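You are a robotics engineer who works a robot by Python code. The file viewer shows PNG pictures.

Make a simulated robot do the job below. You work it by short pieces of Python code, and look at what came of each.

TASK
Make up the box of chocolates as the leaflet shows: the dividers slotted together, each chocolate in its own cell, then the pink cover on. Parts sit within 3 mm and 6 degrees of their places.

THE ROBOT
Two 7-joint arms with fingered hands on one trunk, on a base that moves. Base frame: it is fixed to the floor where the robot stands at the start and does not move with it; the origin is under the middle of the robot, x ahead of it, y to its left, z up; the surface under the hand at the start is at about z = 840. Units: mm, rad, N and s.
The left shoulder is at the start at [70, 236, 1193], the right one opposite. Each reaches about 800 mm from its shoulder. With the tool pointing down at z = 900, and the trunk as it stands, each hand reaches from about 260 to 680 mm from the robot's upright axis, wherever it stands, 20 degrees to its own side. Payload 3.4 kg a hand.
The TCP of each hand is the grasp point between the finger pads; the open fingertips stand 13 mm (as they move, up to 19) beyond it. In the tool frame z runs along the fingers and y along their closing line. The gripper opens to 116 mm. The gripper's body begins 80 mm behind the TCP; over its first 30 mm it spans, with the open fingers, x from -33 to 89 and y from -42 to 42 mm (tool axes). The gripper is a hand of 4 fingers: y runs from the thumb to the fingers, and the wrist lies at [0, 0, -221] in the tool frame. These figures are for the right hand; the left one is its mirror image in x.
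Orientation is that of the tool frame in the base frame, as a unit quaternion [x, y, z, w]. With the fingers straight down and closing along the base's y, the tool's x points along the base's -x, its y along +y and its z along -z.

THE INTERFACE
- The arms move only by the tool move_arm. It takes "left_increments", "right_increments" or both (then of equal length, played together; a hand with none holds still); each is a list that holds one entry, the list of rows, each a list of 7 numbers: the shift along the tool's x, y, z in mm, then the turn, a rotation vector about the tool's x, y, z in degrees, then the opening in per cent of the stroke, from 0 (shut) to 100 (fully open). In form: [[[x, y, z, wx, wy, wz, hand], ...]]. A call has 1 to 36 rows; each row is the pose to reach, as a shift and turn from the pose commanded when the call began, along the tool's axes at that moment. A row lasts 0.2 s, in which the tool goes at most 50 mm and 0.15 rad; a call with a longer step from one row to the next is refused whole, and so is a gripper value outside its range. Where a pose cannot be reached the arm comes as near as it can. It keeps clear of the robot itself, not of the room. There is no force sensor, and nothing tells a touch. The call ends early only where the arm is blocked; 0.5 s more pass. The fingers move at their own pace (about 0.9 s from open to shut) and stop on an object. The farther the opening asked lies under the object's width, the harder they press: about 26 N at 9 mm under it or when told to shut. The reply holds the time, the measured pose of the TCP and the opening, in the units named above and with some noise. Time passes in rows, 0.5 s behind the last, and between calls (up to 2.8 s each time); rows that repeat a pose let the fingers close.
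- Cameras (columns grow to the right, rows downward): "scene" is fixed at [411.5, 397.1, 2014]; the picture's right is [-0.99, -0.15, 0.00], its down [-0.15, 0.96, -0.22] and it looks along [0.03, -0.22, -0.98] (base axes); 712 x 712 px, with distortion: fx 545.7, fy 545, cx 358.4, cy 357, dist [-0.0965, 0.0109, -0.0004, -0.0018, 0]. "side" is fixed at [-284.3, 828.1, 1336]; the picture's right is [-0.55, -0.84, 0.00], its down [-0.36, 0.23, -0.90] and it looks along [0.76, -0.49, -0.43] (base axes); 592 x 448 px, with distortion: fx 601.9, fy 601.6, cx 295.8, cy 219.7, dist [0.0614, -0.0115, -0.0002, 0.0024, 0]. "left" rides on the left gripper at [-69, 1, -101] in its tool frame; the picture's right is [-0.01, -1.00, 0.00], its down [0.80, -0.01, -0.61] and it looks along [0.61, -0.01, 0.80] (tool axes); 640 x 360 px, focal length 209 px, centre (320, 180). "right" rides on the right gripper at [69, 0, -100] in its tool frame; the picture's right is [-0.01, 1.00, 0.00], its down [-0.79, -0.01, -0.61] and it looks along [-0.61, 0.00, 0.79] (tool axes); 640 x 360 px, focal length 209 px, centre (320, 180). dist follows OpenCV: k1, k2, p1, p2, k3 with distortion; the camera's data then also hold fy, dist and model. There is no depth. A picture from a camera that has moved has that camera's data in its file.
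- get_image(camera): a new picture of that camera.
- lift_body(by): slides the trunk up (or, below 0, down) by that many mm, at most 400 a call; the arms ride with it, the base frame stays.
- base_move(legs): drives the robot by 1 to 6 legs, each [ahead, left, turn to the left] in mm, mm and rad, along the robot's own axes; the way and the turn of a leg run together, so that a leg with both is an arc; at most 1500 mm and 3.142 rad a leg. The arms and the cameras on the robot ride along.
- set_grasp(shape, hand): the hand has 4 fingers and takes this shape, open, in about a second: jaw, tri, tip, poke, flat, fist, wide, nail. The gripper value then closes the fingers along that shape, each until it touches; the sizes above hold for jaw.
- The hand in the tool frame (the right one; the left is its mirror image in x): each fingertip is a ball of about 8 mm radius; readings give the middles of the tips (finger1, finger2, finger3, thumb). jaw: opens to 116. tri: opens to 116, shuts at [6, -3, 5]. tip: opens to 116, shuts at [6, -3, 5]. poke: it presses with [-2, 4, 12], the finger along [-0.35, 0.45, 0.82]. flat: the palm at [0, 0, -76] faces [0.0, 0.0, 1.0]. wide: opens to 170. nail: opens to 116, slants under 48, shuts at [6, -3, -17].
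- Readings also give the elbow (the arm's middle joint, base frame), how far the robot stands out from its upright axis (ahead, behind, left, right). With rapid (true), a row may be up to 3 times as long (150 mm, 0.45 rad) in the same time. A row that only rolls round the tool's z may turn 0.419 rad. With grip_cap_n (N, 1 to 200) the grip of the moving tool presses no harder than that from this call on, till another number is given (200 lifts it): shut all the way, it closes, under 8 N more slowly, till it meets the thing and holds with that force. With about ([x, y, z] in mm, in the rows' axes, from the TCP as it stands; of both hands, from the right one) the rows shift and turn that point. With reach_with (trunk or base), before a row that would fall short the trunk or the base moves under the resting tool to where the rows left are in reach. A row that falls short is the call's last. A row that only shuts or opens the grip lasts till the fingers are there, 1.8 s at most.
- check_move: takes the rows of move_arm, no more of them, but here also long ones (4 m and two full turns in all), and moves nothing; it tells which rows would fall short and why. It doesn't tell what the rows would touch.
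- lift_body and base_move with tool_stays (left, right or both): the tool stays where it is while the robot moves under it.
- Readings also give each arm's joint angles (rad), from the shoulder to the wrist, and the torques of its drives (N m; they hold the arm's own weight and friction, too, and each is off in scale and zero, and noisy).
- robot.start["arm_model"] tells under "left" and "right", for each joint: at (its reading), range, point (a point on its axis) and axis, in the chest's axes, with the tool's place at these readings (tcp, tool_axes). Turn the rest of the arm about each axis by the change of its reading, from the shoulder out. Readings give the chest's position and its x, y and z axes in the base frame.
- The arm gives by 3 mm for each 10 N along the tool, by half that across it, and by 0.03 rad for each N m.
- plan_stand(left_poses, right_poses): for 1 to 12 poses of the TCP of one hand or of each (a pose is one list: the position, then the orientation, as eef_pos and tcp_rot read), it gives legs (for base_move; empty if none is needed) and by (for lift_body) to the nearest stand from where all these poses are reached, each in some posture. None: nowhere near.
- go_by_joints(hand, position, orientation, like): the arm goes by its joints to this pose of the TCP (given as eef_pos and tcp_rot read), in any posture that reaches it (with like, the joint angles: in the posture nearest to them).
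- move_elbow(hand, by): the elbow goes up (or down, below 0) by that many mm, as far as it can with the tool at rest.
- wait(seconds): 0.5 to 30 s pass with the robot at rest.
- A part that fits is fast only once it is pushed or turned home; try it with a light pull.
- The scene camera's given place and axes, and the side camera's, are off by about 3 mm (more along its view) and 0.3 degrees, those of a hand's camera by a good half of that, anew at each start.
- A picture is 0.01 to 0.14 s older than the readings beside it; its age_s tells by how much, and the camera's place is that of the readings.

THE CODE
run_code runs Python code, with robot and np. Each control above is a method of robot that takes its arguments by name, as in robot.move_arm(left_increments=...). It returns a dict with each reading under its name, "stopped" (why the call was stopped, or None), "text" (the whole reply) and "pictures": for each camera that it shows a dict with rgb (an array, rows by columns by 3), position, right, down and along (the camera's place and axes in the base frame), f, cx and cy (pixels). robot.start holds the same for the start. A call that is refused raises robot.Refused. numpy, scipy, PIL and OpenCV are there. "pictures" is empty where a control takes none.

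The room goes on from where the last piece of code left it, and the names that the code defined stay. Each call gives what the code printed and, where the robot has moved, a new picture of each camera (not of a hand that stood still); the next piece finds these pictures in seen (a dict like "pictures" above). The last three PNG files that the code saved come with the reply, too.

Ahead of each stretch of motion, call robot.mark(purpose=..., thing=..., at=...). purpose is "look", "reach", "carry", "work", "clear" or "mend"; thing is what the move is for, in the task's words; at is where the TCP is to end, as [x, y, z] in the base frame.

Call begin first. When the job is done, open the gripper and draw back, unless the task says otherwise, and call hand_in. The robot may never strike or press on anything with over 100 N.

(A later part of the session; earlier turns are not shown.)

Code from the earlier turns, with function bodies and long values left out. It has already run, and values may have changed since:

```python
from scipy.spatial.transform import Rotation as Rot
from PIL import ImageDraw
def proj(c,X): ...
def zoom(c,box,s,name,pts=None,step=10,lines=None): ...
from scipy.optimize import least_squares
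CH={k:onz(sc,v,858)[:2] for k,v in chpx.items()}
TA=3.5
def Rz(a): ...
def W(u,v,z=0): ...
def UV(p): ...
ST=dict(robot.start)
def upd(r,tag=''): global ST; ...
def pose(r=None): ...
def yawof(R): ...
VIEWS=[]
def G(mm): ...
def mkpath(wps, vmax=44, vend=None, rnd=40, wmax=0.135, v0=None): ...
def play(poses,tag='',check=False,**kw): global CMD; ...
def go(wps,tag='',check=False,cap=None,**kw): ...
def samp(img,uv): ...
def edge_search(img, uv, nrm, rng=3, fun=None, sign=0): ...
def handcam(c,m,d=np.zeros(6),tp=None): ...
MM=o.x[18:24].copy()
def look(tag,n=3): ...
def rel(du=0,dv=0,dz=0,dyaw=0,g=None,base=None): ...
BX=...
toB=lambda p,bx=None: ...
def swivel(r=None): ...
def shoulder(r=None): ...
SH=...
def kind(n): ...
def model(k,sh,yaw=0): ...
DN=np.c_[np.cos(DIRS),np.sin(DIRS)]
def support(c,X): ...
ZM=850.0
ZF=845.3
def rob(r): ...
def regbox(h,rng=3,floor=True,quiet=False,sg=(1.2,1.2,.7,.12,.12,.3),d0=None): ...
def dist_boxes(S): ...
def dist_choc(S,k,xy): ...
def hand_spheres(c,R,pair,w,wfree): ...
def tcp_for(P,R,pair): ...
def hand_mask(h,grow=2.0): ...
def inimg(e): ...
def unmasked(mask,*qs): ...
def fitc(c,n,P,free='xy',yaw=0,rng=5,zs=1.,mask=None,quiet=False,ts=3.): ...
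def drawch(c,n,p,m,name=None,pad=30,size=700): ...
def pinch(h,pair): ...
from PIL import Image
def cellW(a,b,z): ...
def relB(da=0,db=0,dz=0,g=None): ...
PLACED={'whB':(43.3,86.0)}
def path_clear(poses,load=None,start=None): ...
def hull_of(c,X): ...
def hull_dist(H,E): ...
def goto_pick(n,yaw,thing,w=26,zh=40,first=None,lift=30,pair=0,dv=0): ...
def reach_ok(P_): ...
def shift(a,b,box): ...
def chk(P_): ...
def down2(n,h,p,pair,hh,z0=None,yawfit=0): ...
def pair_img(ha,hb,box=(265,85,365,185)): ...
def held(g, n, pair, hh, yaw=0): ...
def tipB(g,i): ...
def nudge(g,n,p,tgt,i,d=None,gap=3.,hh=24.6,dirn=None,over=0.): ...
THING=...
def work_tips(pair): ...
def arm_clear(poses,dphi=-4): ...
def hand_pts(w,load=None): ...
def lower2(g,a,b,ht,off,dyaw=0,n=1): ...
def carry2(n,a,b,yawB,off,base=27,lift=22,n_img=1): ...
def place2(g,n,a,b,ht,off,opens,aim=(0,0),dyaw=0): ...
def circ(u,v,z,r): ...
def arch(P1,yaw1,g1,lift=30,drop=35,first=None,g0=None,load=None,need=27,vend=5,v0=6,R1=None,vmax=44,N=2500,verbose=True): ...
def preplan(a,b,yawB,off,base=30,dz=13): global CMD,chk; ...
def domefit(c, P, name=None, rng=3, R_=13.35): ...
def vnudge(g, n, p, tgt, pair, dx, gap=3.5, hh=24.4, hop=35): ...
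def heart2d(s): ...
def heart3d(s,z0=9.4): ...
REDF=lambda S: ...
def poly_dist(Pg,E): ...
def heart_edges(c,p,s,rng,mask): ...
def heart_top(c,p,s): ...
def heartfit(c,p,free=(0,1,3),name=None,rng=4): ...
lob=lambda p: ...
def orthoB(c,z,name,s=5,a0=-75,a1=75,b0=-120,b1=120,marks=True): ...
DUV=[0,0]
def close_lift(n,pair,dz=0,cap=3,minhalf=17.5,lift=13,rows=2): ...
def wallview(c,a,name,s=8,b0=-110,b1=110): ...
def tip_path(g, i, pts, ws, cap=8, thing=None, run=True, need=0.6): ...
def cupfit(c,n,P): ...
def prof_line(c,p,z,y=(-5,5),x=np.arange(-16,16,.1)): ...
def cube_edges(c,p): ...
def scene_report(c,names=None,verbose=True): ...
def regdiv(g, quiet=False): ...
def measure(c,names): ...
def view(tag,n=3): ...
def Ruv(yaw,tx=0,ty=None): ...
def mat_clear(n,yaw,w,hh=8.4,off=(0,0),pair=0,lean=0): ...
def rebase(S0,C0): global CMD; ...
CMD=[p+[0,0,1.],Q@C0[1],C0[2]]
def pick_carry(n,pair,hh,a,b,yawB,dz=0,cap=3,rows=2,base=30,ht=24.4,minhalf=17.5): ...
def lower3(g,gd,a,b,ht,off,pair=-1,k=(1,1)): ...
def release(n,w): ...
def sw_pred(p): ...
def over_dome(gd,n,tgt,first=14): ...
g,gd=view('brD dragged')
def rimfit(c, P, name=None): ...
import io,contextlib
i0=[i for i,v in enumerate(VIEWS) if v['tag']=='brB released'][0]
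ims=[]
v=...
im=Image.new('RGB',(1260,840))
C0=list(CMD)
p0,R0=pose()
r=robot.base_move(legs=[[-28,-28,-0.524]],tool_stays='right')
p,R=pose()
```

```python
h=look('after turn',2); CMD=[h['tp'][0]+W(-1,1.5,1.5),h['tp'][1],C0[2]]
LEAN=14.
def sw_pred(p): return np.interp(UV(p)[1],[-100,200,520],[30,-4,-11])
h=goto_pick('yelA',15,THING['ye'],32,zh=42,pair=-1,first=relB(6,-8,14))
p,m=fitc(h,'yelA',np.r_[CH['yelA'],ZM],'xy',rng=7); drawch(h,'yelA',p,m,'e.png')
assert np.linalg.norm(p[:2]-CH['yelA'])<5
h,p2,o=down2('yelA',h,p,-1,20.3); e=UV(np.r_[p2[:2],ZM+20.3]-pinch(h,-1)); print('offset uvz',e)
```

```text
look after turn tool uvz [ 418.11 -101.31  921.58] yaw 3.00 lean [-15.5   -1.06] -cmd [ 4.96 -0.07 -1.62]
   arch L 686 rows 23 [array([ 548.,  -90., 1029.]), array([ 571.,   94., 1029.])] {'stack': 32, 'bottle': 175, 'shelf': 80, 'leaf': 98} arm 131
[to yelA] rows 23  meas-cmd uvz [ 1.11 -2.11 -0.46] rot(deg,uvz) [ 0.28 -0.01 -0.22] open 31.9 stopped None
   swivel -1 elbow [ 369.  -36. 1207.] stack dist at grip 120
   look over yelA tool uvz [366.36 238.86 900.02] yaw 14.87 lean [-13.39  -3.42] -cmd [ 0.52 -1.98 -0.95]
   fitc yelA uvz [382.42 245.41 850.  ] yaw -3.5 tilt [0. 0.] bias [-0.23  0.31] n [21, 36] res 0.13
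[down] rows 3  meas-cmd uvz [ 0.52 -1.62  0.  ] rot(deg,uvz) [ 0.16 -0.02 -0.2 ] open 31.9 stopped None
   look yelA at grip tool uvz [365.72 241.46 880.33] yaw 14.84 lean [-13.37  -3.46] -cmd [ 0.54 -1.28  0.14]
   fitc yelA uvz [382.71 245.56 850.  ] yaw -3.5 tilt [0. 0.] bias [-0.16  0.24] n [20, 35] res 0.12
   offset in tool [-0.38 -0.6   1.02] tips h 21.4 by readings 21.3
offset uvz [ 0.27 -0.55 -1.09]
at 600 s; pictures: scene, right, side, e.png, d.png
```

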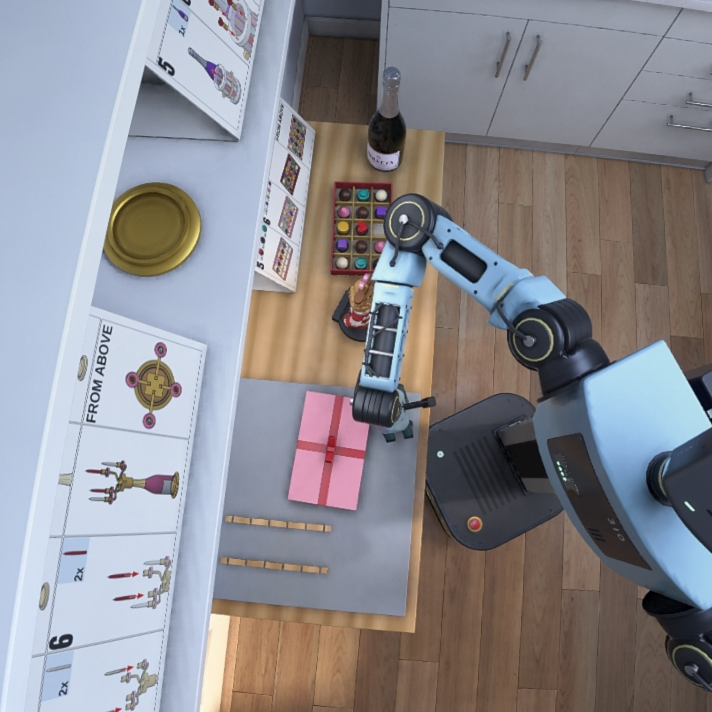

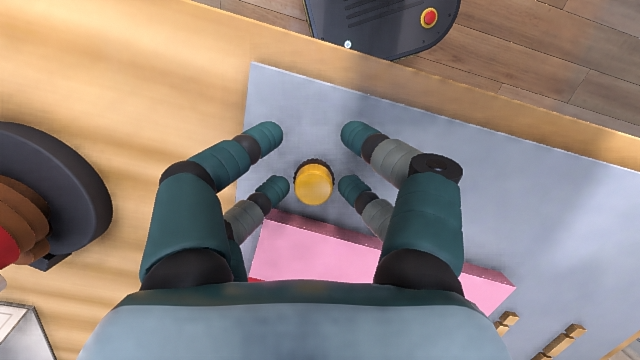

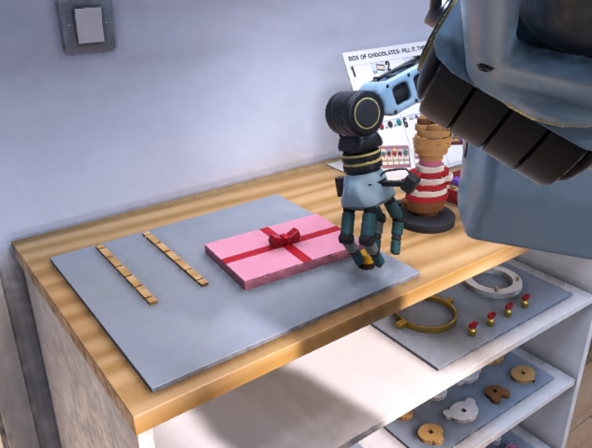

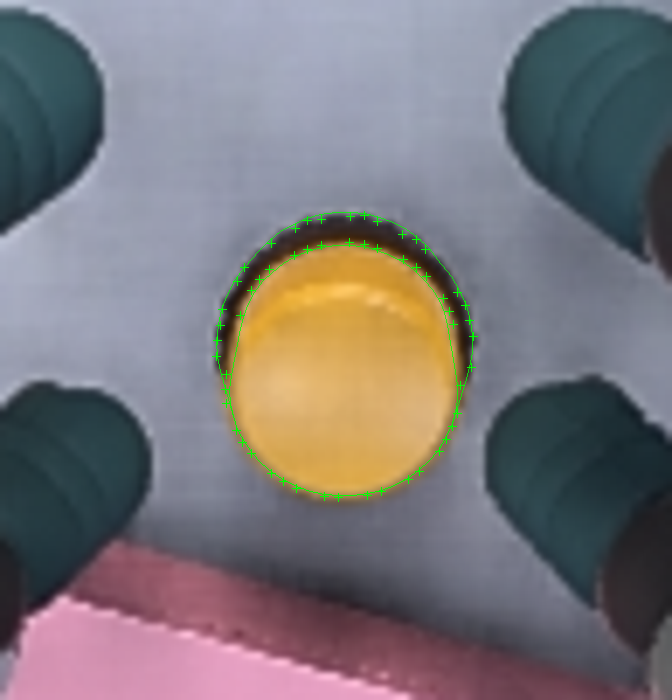

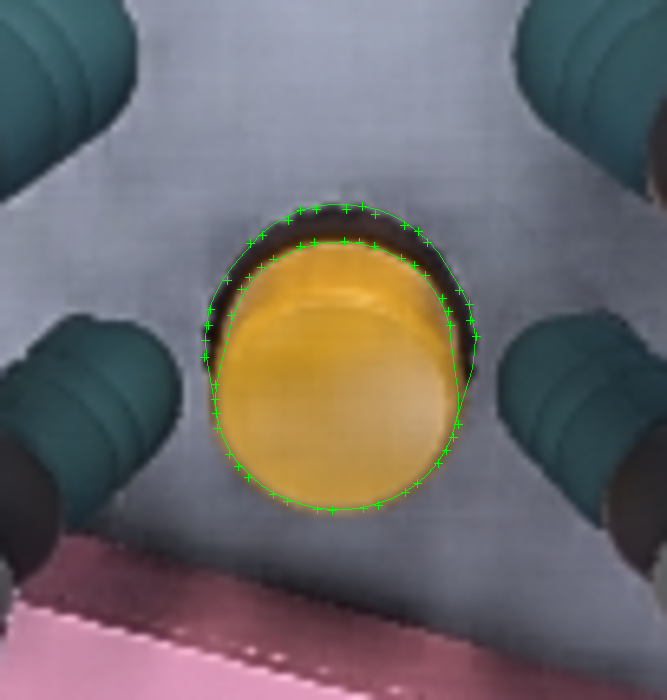

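```python
YV=[v for v in VIEWS[-2:]]
DUV[:]=[.3,-.4]
h,g,o=pick_carry('yelA',-1,20.6,-43,0,0,dz=-.6,base=30,ht=24.6,minhalf=17)
gd=regdiv(g); o2=held(gd,'yelA',-1,20.6); print(o,o2)
RB=Rz(-TA-BX[2])@g['tool'][1]
for w in (24.6,27,29): 
    S=hand_spheres(np.r_[-43,0,24.8],RB,-1,w,w); print(w,dist_boxes(S),{k:round(dist_choc(S,kind(k),np.array(PLACED[k])),1) for k in ('purB','pinkB','heart','brA')})
```

```text
arch L 698 rows 23 [array([ 583.,   91., 1012.]), array([ 541.,  -76., 1012.])] {'stack': 27, 'bottle': 113, 'shelf': 97, 'leaf': 79} arm 131
[close] rows 2  meas-cmd uvz [-0.29 -1.38 -0.5 ] rot(deg,uvz) [ 0.17 -0.13 -0.2 ] open 4.4 stopped None
   605.5 [[18.7, 6.7, 5.8], [-19.0, 18.1, 5.4], [-19.4, -19.6, 4.7], [19.3, -5.3, 5.0]]
   look yelA closed tool uvz [365.02 241.19 878.16] yaw 14.81 lean [-13.28  -3.45] -cmd [-0.46 -1.15 -1.44]
[lift] rows 3  meas-cmd uvz [ 0.56 -2.24 -0.7 ] rot(deg,uvz) [ 0.28 -0.01 -0.22] open 4.4 stopped None
   606.7 [[18.7, 6.7, 5.8], [-19.0, 18.1, 5.4], [-19.4, -19.6, 4.7], [19.3, -5.3, 5.0]]
   look yelA lifted tool uvz [365.3 240.4 891.6] yaw 14.88 lean [-13.35  -3.45] -cmd [-0.19 -1.94 -1.  ]
   shift [ 0.11 -0.06] 0.982
   held [-24.49  -0.94  24.36] n [14, 28] in box [-73.23 427.39 862.06]
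[to box] rows 23  meas-cmd uvz [ 0.42 -2.7  -2.66] rot(deg,uvz) [ 0.28 -0.19 -0.04] open 4.4 stopped None
   612.3 [[18.7, 6.7, 5.8], [-19.0, 18.1, 5.4], [-19.4, -19.6, 4.7], [19.3, -5.3, 5.0]] swivel 51 elbow [ 257.44 -103.91 1326.3 ]
   look yelA over cell tool uvz [ 415.74 -184.26  902.86] yaw 2.66 lean [-13.7   -0.44] -cmd [ 0.41 -3.04 -2.51]
   reg d [ 0.11  2.16 -0.61 -0.   -0.    0.09] n 59 22 sd [0.52 0.28 0.18] | tool in box [-59.81   0.09 902.25] yaw 0.13 lean [-13.7   -0.46]
   regdiv d [-1.82  1.76 -0.36  0.02  0.01 -0.14] n 7 5 res 0.10 | tool in box [-61.76  -0.22 902.49]
   held [-24.47  -0.87  24.36] n [14, 28] in box [-43.84  -1.03 872.98]
[-24.49  -0.94  24.36] [-24.47  -0.87  24.36]
24.6 1.8326530327475101 {'purB': np.float64(1.3), 'pinkB': np.float64(6.5), 'heart': np.float64(26.3), 'brA': np.float64(26.8)}
27 1.8286719312350481 {'purB': np.float64(0.4), 'pinkB': np.float64(5.6), 'heart': np.float64(26.8), 'brA': np.float64(26.5)}
29 1.825354346641328 {'purB': np.float64(-0.5), 'pinkB': np.float64(4.8), 'heart': np.float64(27.2), 'brA': np.float64(26.2)}
at 612 s; pictures: scene, right, side, d.png
```

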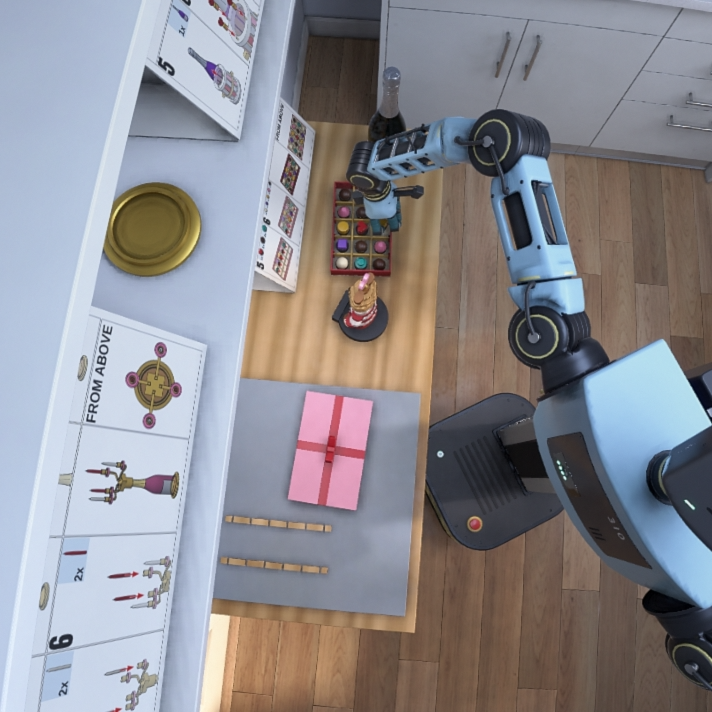

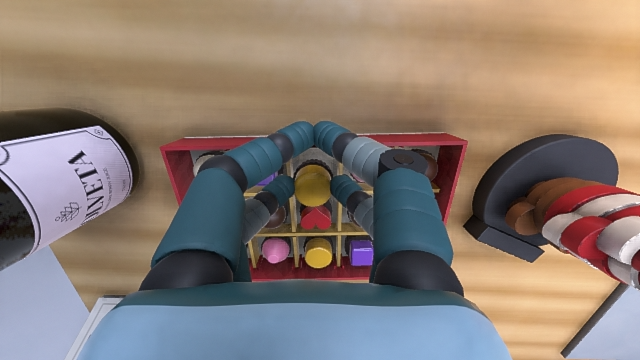

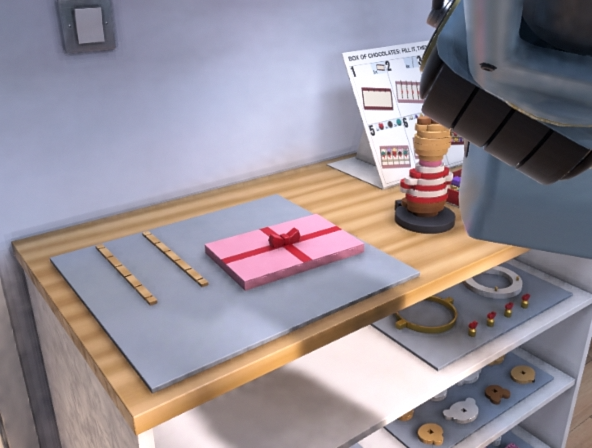

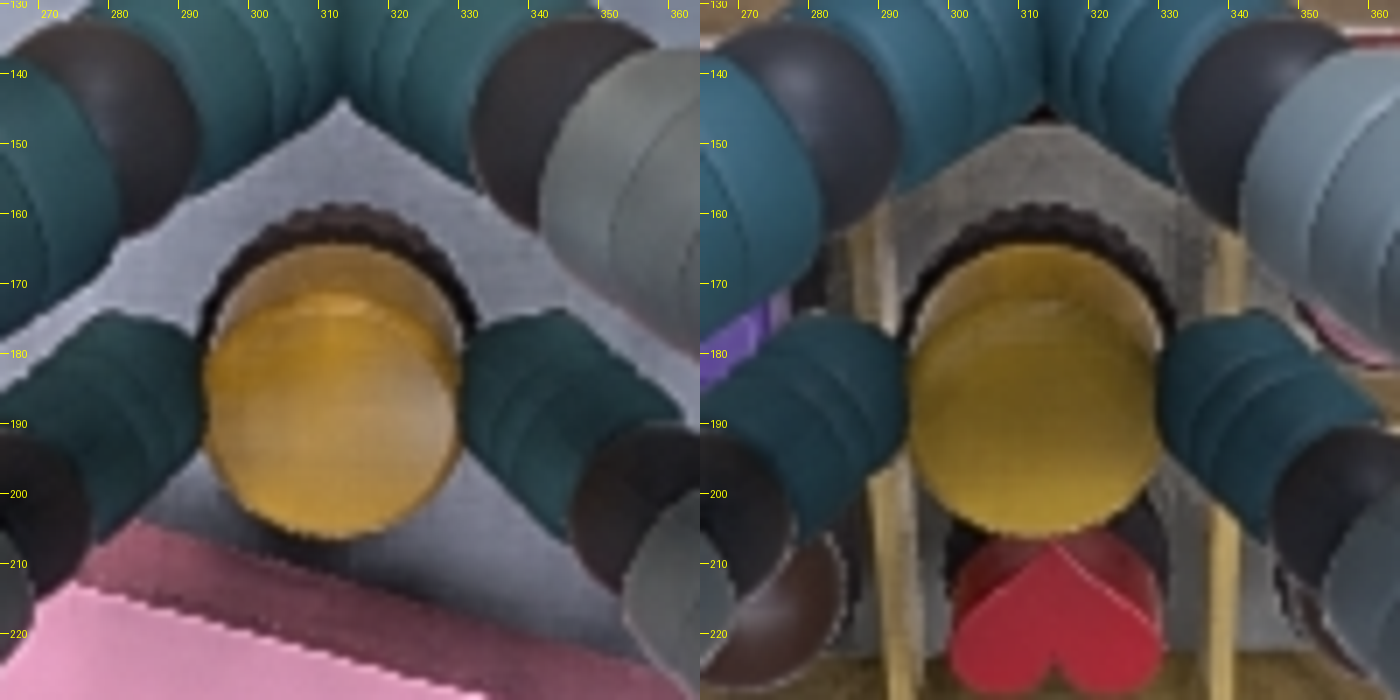

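```python
r1=measure(gd,['yelB','pinkA','purA']); r2=measure(g,['yelB','pinkA','purA'])
orthoB(gd,ZF+15,'a.png',s=5)
```

```text
fitc yelB uvz [ 518.11 -176.09  845.3 ] yaw -3.5 tilt [0. 0.] bias [0.04 0.15] n [2, 36] res 0.19
== yelB [42.6  1.4] err [-0.4  1.4]
   fitc pinkA uvz [ 520.5 -219.2  845.3] yaw -3.5 tilt [0. 0.] bias [0.08 0.01] n [4, 36] res 0.23
== pinkA [ 43.  -41.8] err [0.  1.2]
   cubefit uvz [ 518.05 -132.34  845.3 ] yaw 3.6 hw [10.1] n 28 res 0.24
== purA [42.9 45.1] err [-0.1  2.1]
   fitc yelB uvz [ 519.8  -175.28  845.3 ] yaw -3.5 tilt [0. 0.] bias [0.04 0.13] n [2, 36] res 0.19
== yelB [44.3  2.1] err [1.3 2.1]
   fitc pinkA uvz [ 522.41 -218.29  845.3 ] yaw -3.5 tilt [0. 0.] bias [ 0.09 -0.  ] n [4, 36] res 0.25
== pinkA [ 45. -41.] err [2. 2.]
   cubefit uvz [ 519.58 -131.58  845.3 ] yaw 3.9 hw [10.1] n 28 res 0.24
== purA [44.4 45.8] err [1.4 2.8]
at 612 s; pictures: a.png
```

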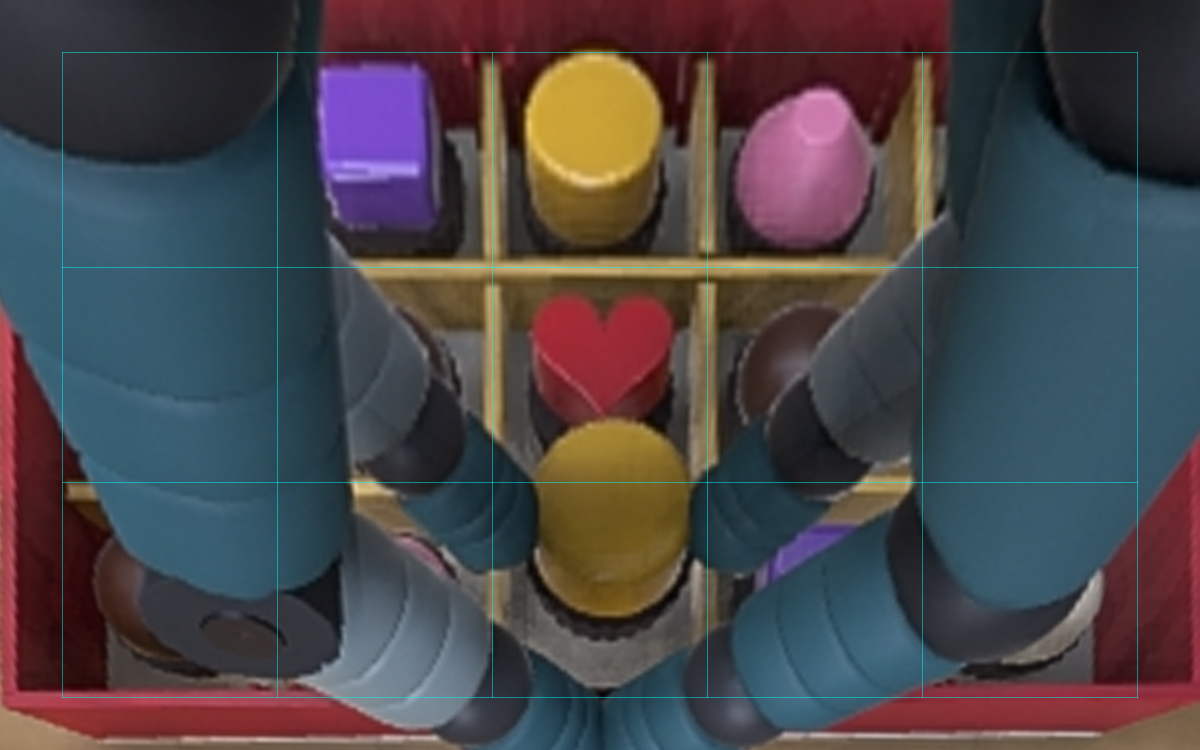

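```python
o2=np.array([-24.5,-.8,24.4])
go([relB(0,1.3,-20.8)],'down',vend=4)
g,gd=view('low',2)
for c_ in (g,gd): pt,R=c_['tool']; print(toB(pt+R@o2)-[0,0,ZF],pinch(c_,-1)[2]-.3-ZF)
r1=measure(gd,['yelB','pinkA']); orthoB(gd,ZF+15,'a.png',s=5)
```

```text
[down] rows 3  meas-cmd uvz [-1.18 -1.7  -2.26] rot(deg,uvz) [ 0.28 -0.19 -0.04] open 4.4 stopped None
   look low tool uvz [ 414.96 -181.79  882.38] yaw 2.64 lean [-13.74  -0.41] -cmd [-0.31 -1.87 -2.19]
   regdiv d [-0.47  0.66 -1.43  0.02  0.02 -0.18] n 9 7 res 0.10 | tool in box [-61.12   1.13 880.95]
[-42.97   0.49   6.97] 27.309289473590525
[-43.2    0.38   6.08] 26.42082285974186
   fitc yelB uvz [ 518.37 -176.    845.3 ] yaw -3.5 tilt [0. 0.] bias [-0.03  0.2 ] n [4, 16] res 0.18
== yelB [42.9  1.5] err [-0.1  1.5]
   fitc pinkA uvz [ 521.16 -218.73  845.3 ] yaw -3.5 tilt [0. 0.] bias [0.   0.19] n [0, 22] res 0.13
== pinkA [ 43.7 -41.3] err [0.7 1.7]
at 613 s; pictures: scene, right, side, a.png
```

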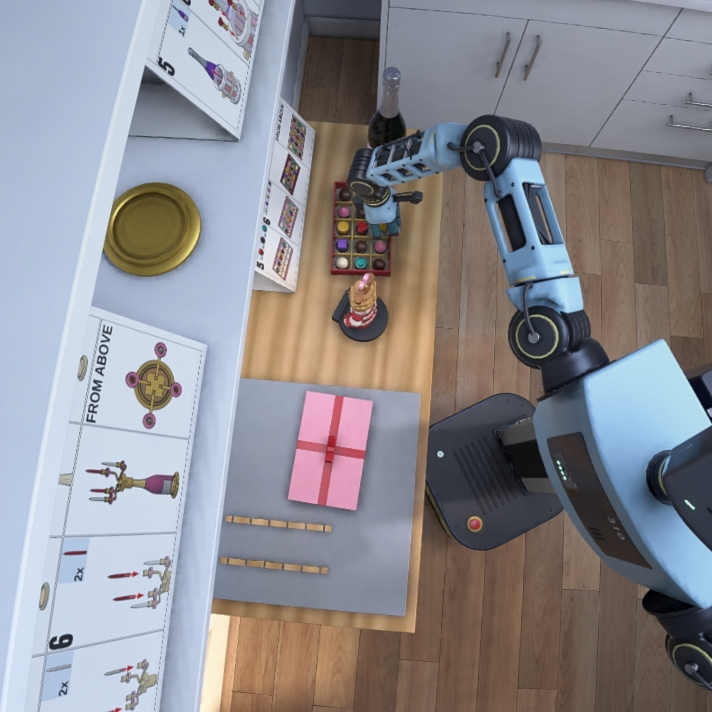

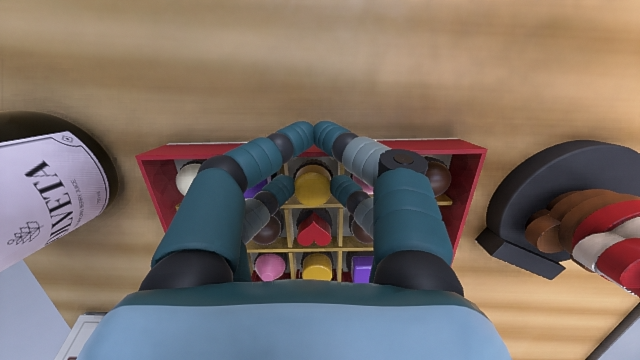

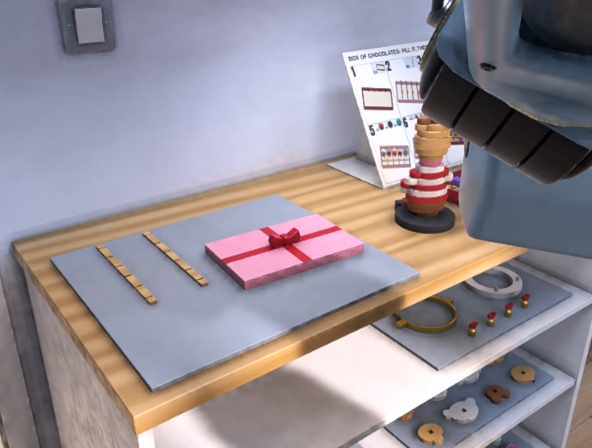

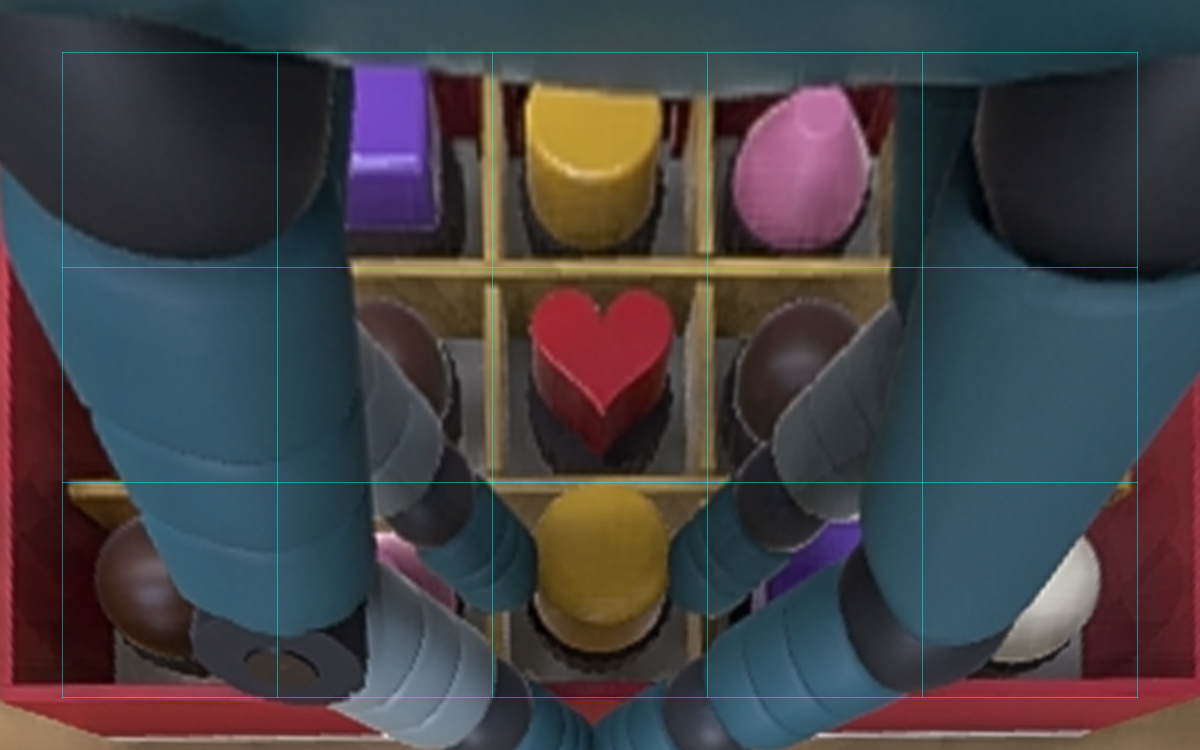

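```python
release('yelA',(28,))
PLACED['yelA']=(-43,0); g,gd=view('yelA released'); r=measure(gd,['yelA','heart']); orthoB(gd,ZF+15,'a.png',s=5)
Rn=Ruv(BX[2],0,12); P1=tcp_for(cellW(33,-86.8,ZF+28.5),Rn,-1); print(reach_ok([(P1,Rn,0)]),path_clear([(P1,Rn,0)],None,start=(P1,Rn,0)))
print(chk(mkpath([rel(dz=20),(P1+[0,0,12],Rn,0),(P1,Rn,0)])))
```

```text
[open] rows 1  meas-cmd uvz [-2.03 -2.55 -1.56] rot(deg,uvz) [ 0.28 -0.19 -0.04] open 28.1 stopped None
   614.4 [[18.3, 22.2, 3.7], [-18.9, 22.8, 4.2], [-19.4, -21.9, 5.2], [18.3, -21.2, 5.0]]
   look yelA released tool uvz [ 413.68 -182.73  882.9 ] yaw 2.61 lean [-13.71  -0.43] -cmd [-1.59 -2.81 -1.66]
   regdiv d [ 0.2   1.48 -0.96  0.02  0.02 -0.16] n 11 8 res 0.15 | tool in box [-61.74   1.03 881.95]
   fitc yelA uvz [ 429.32 -180.23  845.3 ] yaw -3.5 tilt [0. 0.] bias [-0.15  0.21] n [11, 32] res 0.17
== yelA [-46.3   1.3] err [-3.3  1.3]
   heartfit uvz [ 474.71 -179.64  845.3 ] yaw 181.8 n 60 res 0.14
== heart [-0.9 -0.2] err [-0.9 -0.2]
(np.float64(574.6650525017643), np.float64(574.6650525017643)) {'stack': 209, 'bottle': 42, 'shelf': 236, 'leaf': 93}
every row is in reach
at 614 s; pictures: scene, right, side, a.png
```

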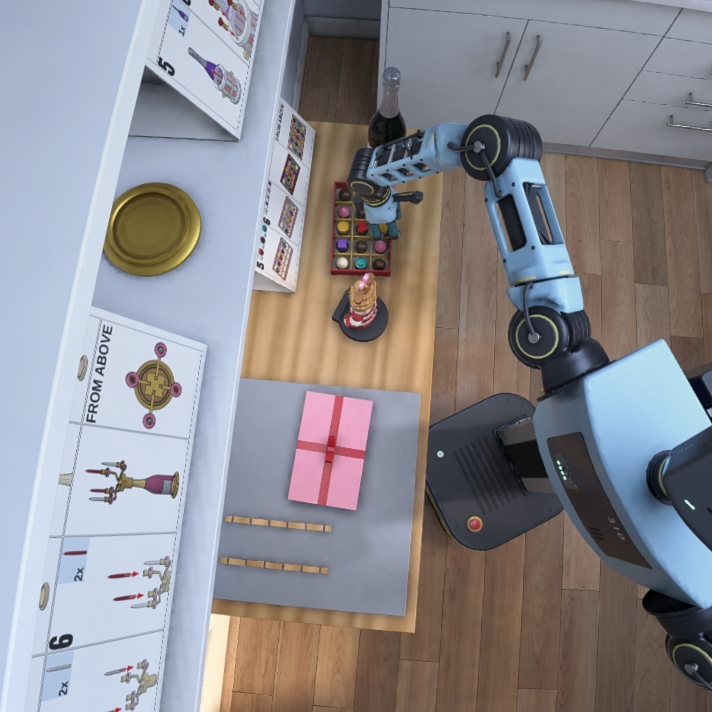

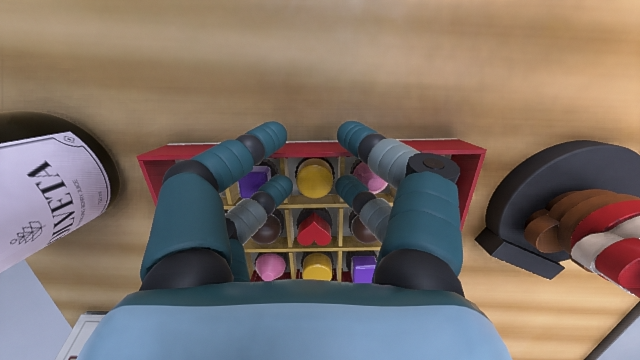

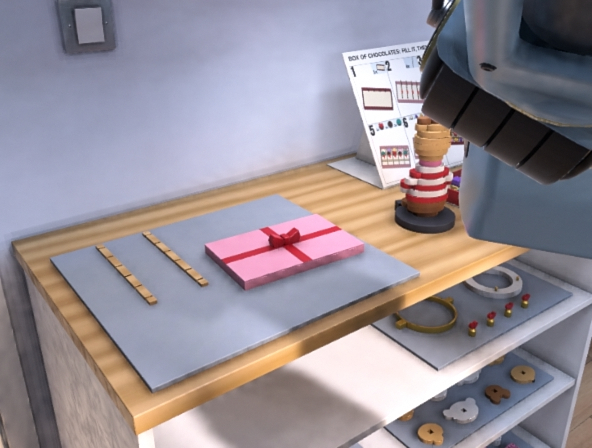

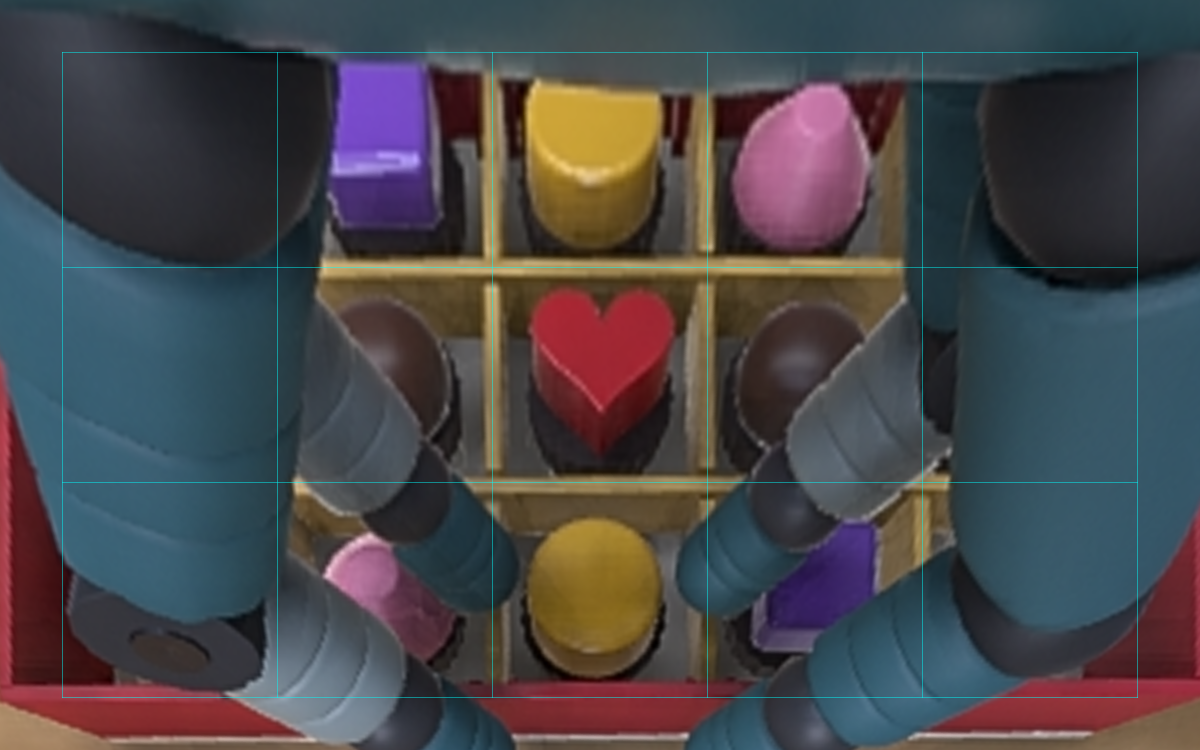

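```python
print(toB(pinch(gd,-1))-[0,0,ZF+.3])
robot.mark(purpose='work',thing=THING['ye'],at=[float(x) for x in relB(1.3,-.8,-2.8)[0]])
play([relB(-1.7,.2,-2.7),relB(-1.7,.2,-2.7,G(14))],'regrip',grip_cap_n=3); print(ST['right_fingertips'])
g,gd=view('yelA gripped',2); pin=toB(pinch(gd,-1))-[0,0,ZF+.3]; print(pin); r=measure(gd,['yelA','heart'])
e=np.array([-43.3,.3])-r['yelA']; assert np.abs(e).max()<4.5
play([relB(*(e*.5),0),relB(*e,0)],'slide')
g,gd=view('yelA slid',2); print(toB(pinch(gd,-1))-[0,0,ZF+.3]); r=measure(gd,['yelA','heart']); orthoB(gd,ZF+15,'a.png',s=5)
```

```text
[-44.37   1.2   27.43]
[regrip] rows 2  meas-cmd uvz [-1.26 -3.11 -0.26] rot(deg,uvz) [ 0.28 -0.19 -0.04] open 19.3 stopped None
[[18.4, 14.4, 3.1], [-18.8, 17.3, 4.4], [-19.3, -16.7, 4.2], [18.7, -15.3, 3.0]]
   look yelA gripped tool uvz [ 412.42 -183.06  881.7 ] yaw 2.61 lean [-13.65  -0.38] -cmd [-1.14 -3.26 -0.16]
   regdiv d [ 0.43  1.7  -2.1   0.02  0.03 -0.1 ] n 10 6 res 0.13 | tool in box [-62.77   0.97 879.6 ]
[-45.39   1.15  25.1 ]
   fitc yelA uvz [ 429.33 -180.22  845.3 ] yaw -3.5 tilt [0. 0.] bias [-0.18  0.26] n [5, 21] res 0.19
== yelA [-46.3   1.4] err [-3.3  1.4]
   heartfit uvz [ 474.75 -179.52  845.3 ] yaw 181.8 n 60 res 0.12
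== heart [-0.9 -0. ] err [-0.9 -0. ]
[slide] rows 2  meas-cmd uvz [-1.38 -1.07 -1.16] rot(deg,uvz) [ 0.28 -0.19 -0.04] open 19.3 stopped None
   look yelA slid tool uvz [ 414.93 -182.58  880.64] yaw 2.58 lean [-13.66  -0.43] -cmd [-1.63 -1.87 -1.22]
   regdiv d [ 0.35  1.29 -1.5   0.02  0.02 -0.14] n 10 5 res 0.13 | tool in box [-60.34   0.93 879.14]
[-42.96   1.09  24.64]
   fitc yelA uvz [ 431.34 -180.18  845.3 ] yaw -3.5 tilt [0. 0.] bias [-0.28  0.2 ] n [7, 25] res 0.15
== yelA [-44.2   1.3] err [-1.2  1.3]
   heartfit uvz [ 474.78 -179.59  845.3 ] yaw 181.9 n 60 res 0.09
== heart [-0.8 -0.1] err [-0.8 -0.1]
at 616 s; pictures: scene, right, side, a.png
```

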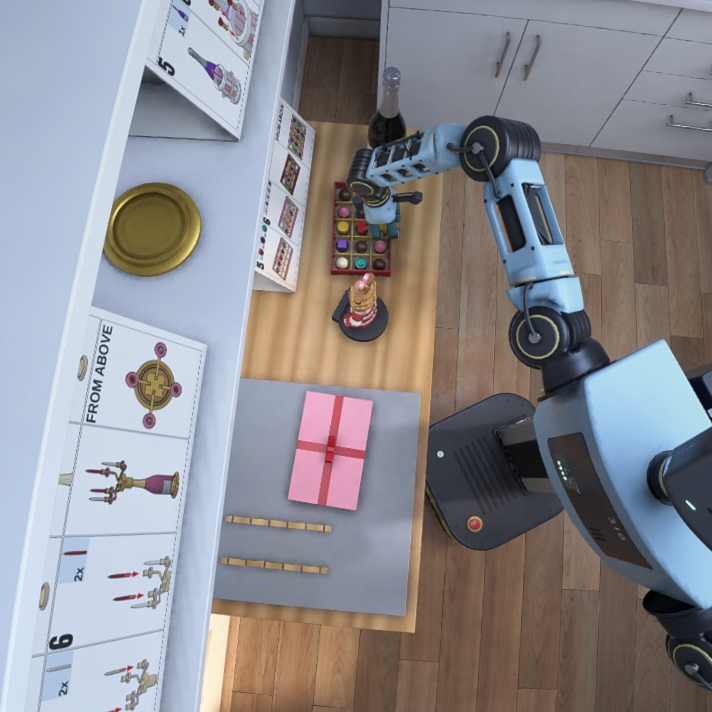

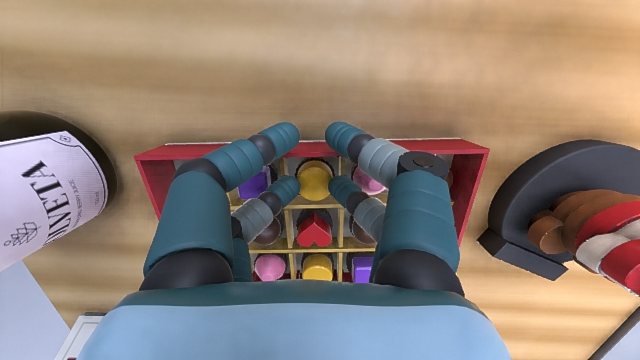

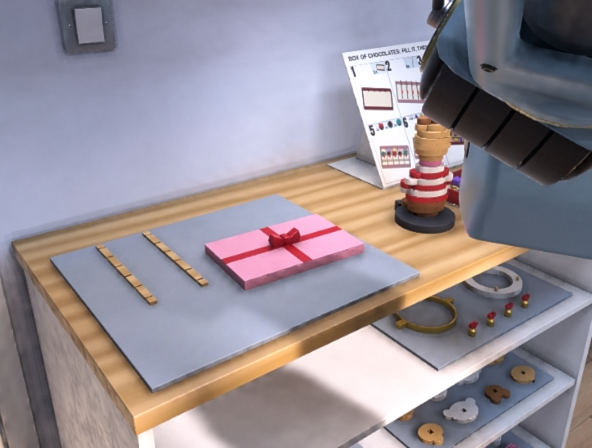

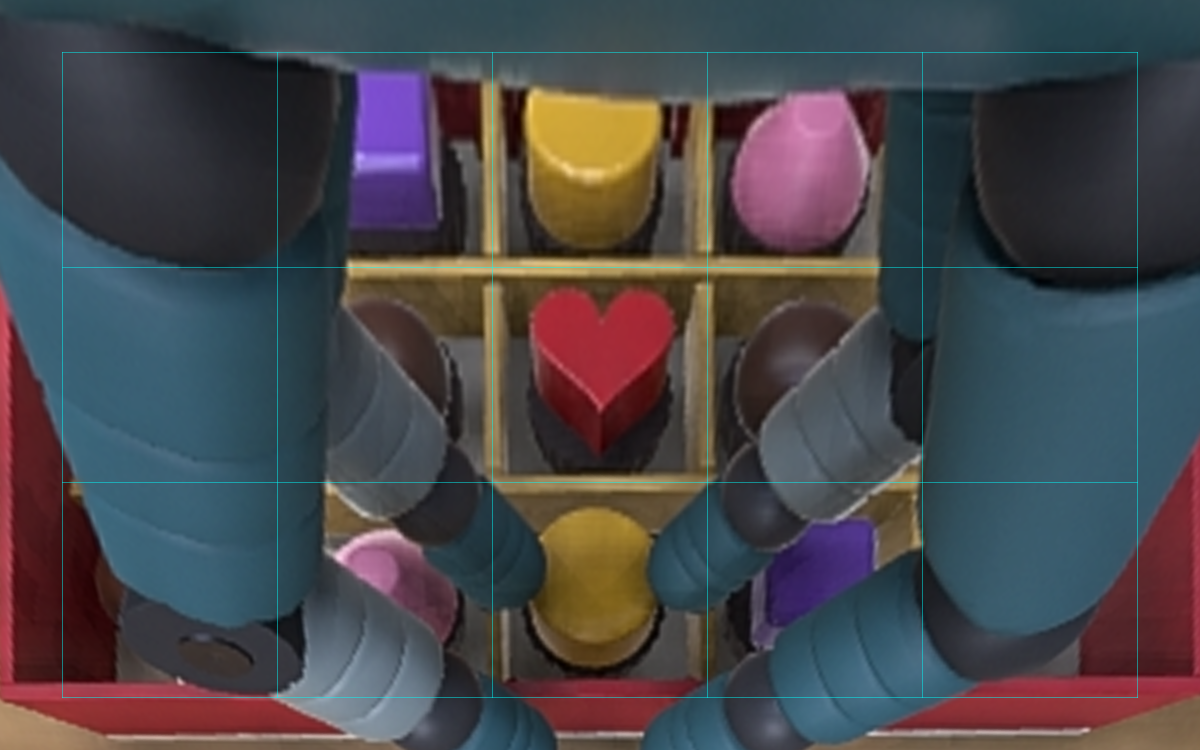

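```python
robot.mark(purpose='clear',thing=THING['ye'],at=[float(x) for x in relB(.9,-.6,3)[0]])
play([relB(.9,-.6,0),relB(.9,-.6,1.,G(22)),relB(.9,-.4,3,G(27.5))],'open')
g,gd=view('yelA free',2); r=measure(gd,['yelA','heart']); PLACED['yelA']=tuple(r['yelA'])
assert np.linalg.norm(r['yelA']-[-43,0])<2
g,gd,pin=over_dome(gd,'brB',(43.2,-86.3),first=15)
r=measure(gd,['brB','tealB','whA','purB','brA','pinkA']); orthoB(gd,ZF+15,'a.png',s=5)
```

```text
[open] rows 3  meas-cmd uvz [-0.91 -2.5  -2.66] rot(deg,uvz) [ 0.28 -0.19 -0.04] open 27.9 stopped None
   look yelA free tool uvz [ 416.9  -183.43  882.21] yaw 2.66 lean [-13.7   -0.44] -cmd [-0.58 -2.35 -2.66]
   regdiv d [-0.64  0.83 -0.32  0.02  0.01 -0.19] n 10 5 res 0.23 | tool in box [-59.43  -0.42 881.89]
   fitc yelA uvz [ 432.88 -181.36  845.3 ] yaw -3.5 tilt [0. 0.] bias [-0.14  0.25] n [11, 30] res 0.15
== yelA [-42.8   0.1] err [0.2 0.1]
   heartfit uvz [ 474.74 -179.93  845.3 ] yaw 181.7 n 60 res 0.14
== heart [-0.9 -0.4] err [-0.9 -0.4]
   clearance 3.6 {'stack': 115, 'bottle': 45, 'shelf': 217, 'leaf': 94}
[over brB] rows 11  meas-cmd uvz [-1.89 -2.71 -2.99] rot(deg,uvz) [-0.07 -0.08 -0.11] open 0.0 stopped None
   look over brB tool uvz [ 495.16 -265.94  889.37] yaw 2.53 lean [-13.84  -0.69] -cmd [-1.37 -1.86 -2.62]
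   regdiv d [-0.3   0.87 -1.13 -0.01  0.04 -0.45] n 23 23 res 0.13 | tool in box [ 15.31 -86.41 888.24]
   pinch [ 32.66 -86.39  33.67]
   domefit [ 42.22 -86.33] n 10
== brB [ 42.2 -86.3] err [-0.8 -0.3]
   fitc tealB uvz [ 478.84 -263.96  845.3 ] yaw -3.5 tilt [0. 0.] bias [-0.15  0.11] n [13, 14] res 0.11
== tealB [ -0.6 -84.6] err [-0.6  1.4]
   fitc whA uvz [ 436.94 -266.57  845.3 ] yaw -3.5 tilt [0. 0.] bias [-0.06 -0.39] n [27, 35] res 0.16
== whA [-42.6 -85.3] err [0.4 0.7]
   cubefit uvz [ 434.16 -222.98  845.3 ] yaw 1.7 hw [10.1] n 69 res 0.11
== purB [-42.  -41.6] err [1.  1.4]
   domefit [  0.46 -40.55] n 23
== brA [  0.5 -40.5] err [0.5 2.5]
   fitc pinkA uvz [ 520.65 -218.93  845.3 ] yaw -3.5 tilt [0. 0.] bias [-0.02  0.02] n [3, 4] res 0.08
== pinkA [ 43.2 -41.5] err [0.2 1.5]
at 621 s; pictures: scene, right, side, a.png
```

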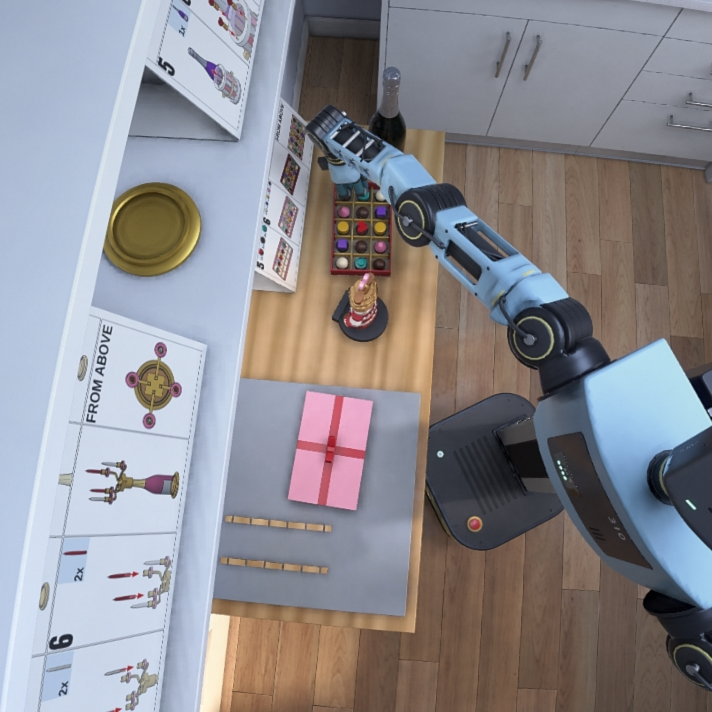

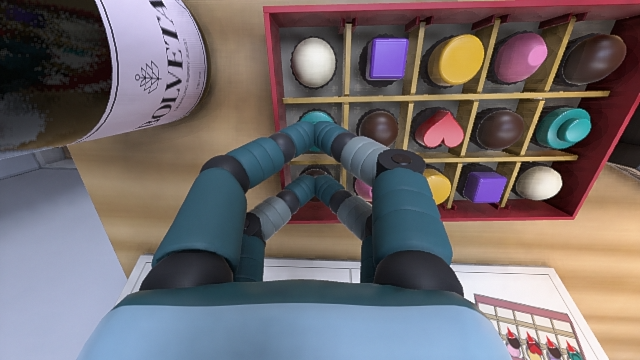

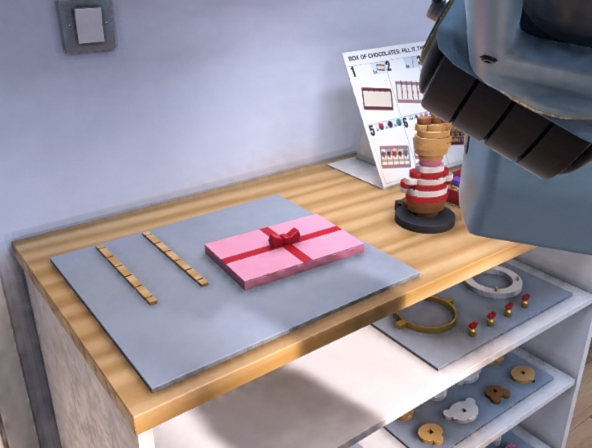

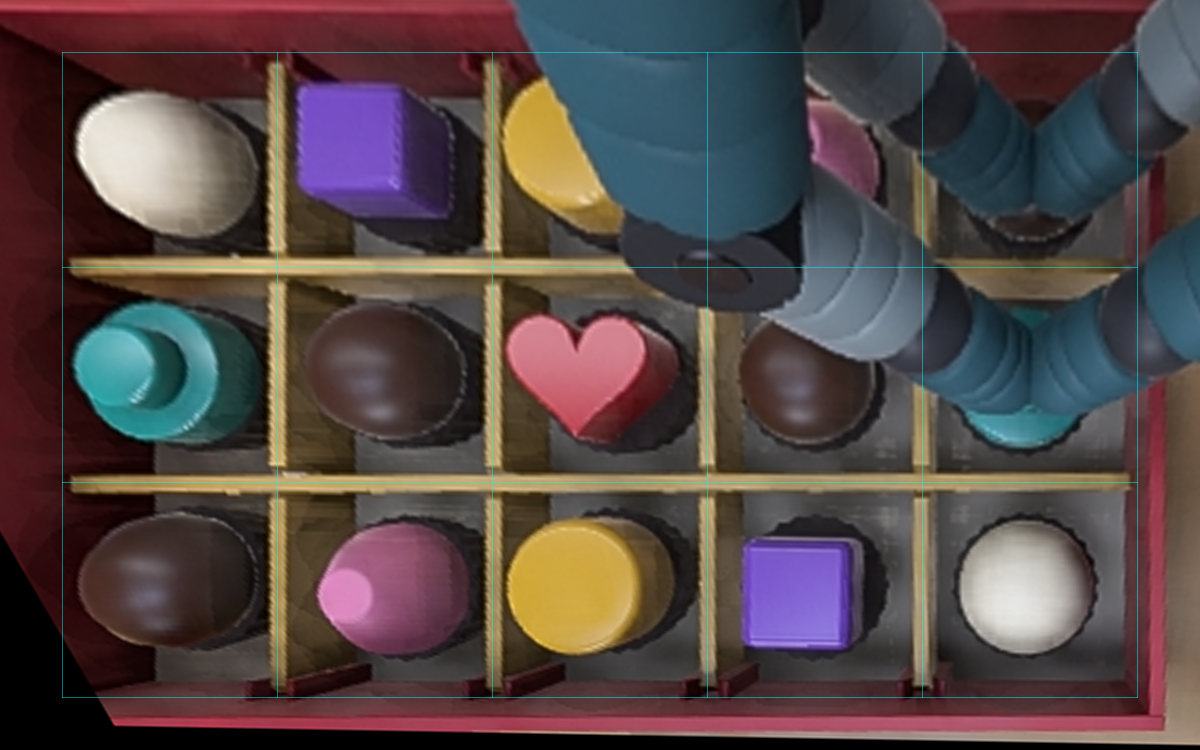

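```python
gOver=gd
rimfit(gd,cellW(.3,-41.3,ZF),'e.png'); rimfit(gd,cellW(41.2,-86.6,ZF))
r=measure(gd,['yelA','pinkB','brD','heart','brC','tealA','whB','purA'])
play([relB(.2,0,-3.5),relB(.2,0,-5.5),relB(1.3,.1,-5.5),relB(2.4,.2,-5.5)],'drag')
g,gd=view('brB dragged',2); print(toB(pinch(gd,-1))-[0,0,ZF+.3],ST['right_fingertips']); rimfit(gd,cellW(42.2,-86.6,ZF),'d.png'); domefit(gd,cellW(42.2,-86.6,ZF))
a=orthoB(gOver,ZF+12,None,s=10,a0=12,a1=72,b0=-116,b1=-56); b=orthoB(gd,ZF+12,None,s=10,a0=12,a1=72,b0=-116,b1=-56)
im=Image.new('RGB',(1200,600)); im.paste(a,(0,0)); im.paste(b,(600,0)); Image.fromarray((255*(np.array(im)/255.)**.6).astype(np.uint8)).save('a.png')
```

```text
rimfit [  0.01 -40.93] n 15 bias 0.02
   rimfit [ 41.55 -86.19] n 5 bias -0.01
   fitc yelA uvz [ 434.1  -181.38  845.3 ] yaw -3.5 tilt [0. 0.] bias [-0.08  0.29] n [13, 36] res 0.19
== yelA [-41.5  -0. ] err [ 1.5 -0. ]
   fitc pinkB uvz [ 430.52 -138.62  845.3 ] yaw -3.5 tilt [0. 0.] bias [ 0.05 -0.1 ] n [13, 33] res 0.31
== pinkB [-43.2  42.9] err [-0.2 -0.1]
   domefit [-41.29  86.91] n 31
== brD [-41.3  86.9] err [1.7 0.9]
   heartfit uvz [ 475.48 -179.73  845.3 ] yaw 181.5 n 54 res 0.24
== heart [-0.1 -0.3] err [-0.1 -0.3]
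   domefit [ 1.03 44.04] n 34
== brC [ 1. 44.] err [1. 1.]
   fitc tealA uvz [471.86 -93.18 845.3 ] yaw -3.5 tilt [0. 0.] bias [0.08 0.01] n [2, 26] res 0.21
== tealA [ 0.2 86.3] err [0.2 0.3]
   fitc whB uvz [514.08 -90.91 845.3 ] yaw -3.5 tilt [0. 0.] bias [ 0.   -0.55] n [0, 33] res 0.22
== whB [42.5 86.7] err [-0.5  0.7]
   cubefit uvz [ 517.12 -134.71  845.3 ] yaw 3.2 hw [10.1] n 56 res 0.17
== purA [44.3 42.8] err [ 1.3 -0.2]
[drag] rows 4  meas-cmd uvz [-4.33 -2.12 -1.09] rot(deg,uvz) [-0.07 -0.08 -0.11] open 0.0 stopped None
   look brB dragged tool uvz [ 494.32 -265.64  884.63] yaw 2.49 lean [-13.82  -0.72] -cmd [-4.6  -1.87 -1.86]
   regdiv d [ 0.13  1.84 -2.19 -0.03  0.05 -0.41] n 23 22 res 0.15 | tool in box [ 14.95 -85.12 882.45]
[ 32.3  -85.1   27.87] [[18.9, 6.7, 5.3], [-18.7, 5.7, 4.7], [-19.1, -5.4, 4.4], [18.1, -3.9, 5.7]]
   rimfit [ 42.89 -85.95] n 4 bias -0.01
   domefit [ 43.29 -85.68] n 6
at 626 s; pictures: scene, right, side, e.png, d.png, a.png
```

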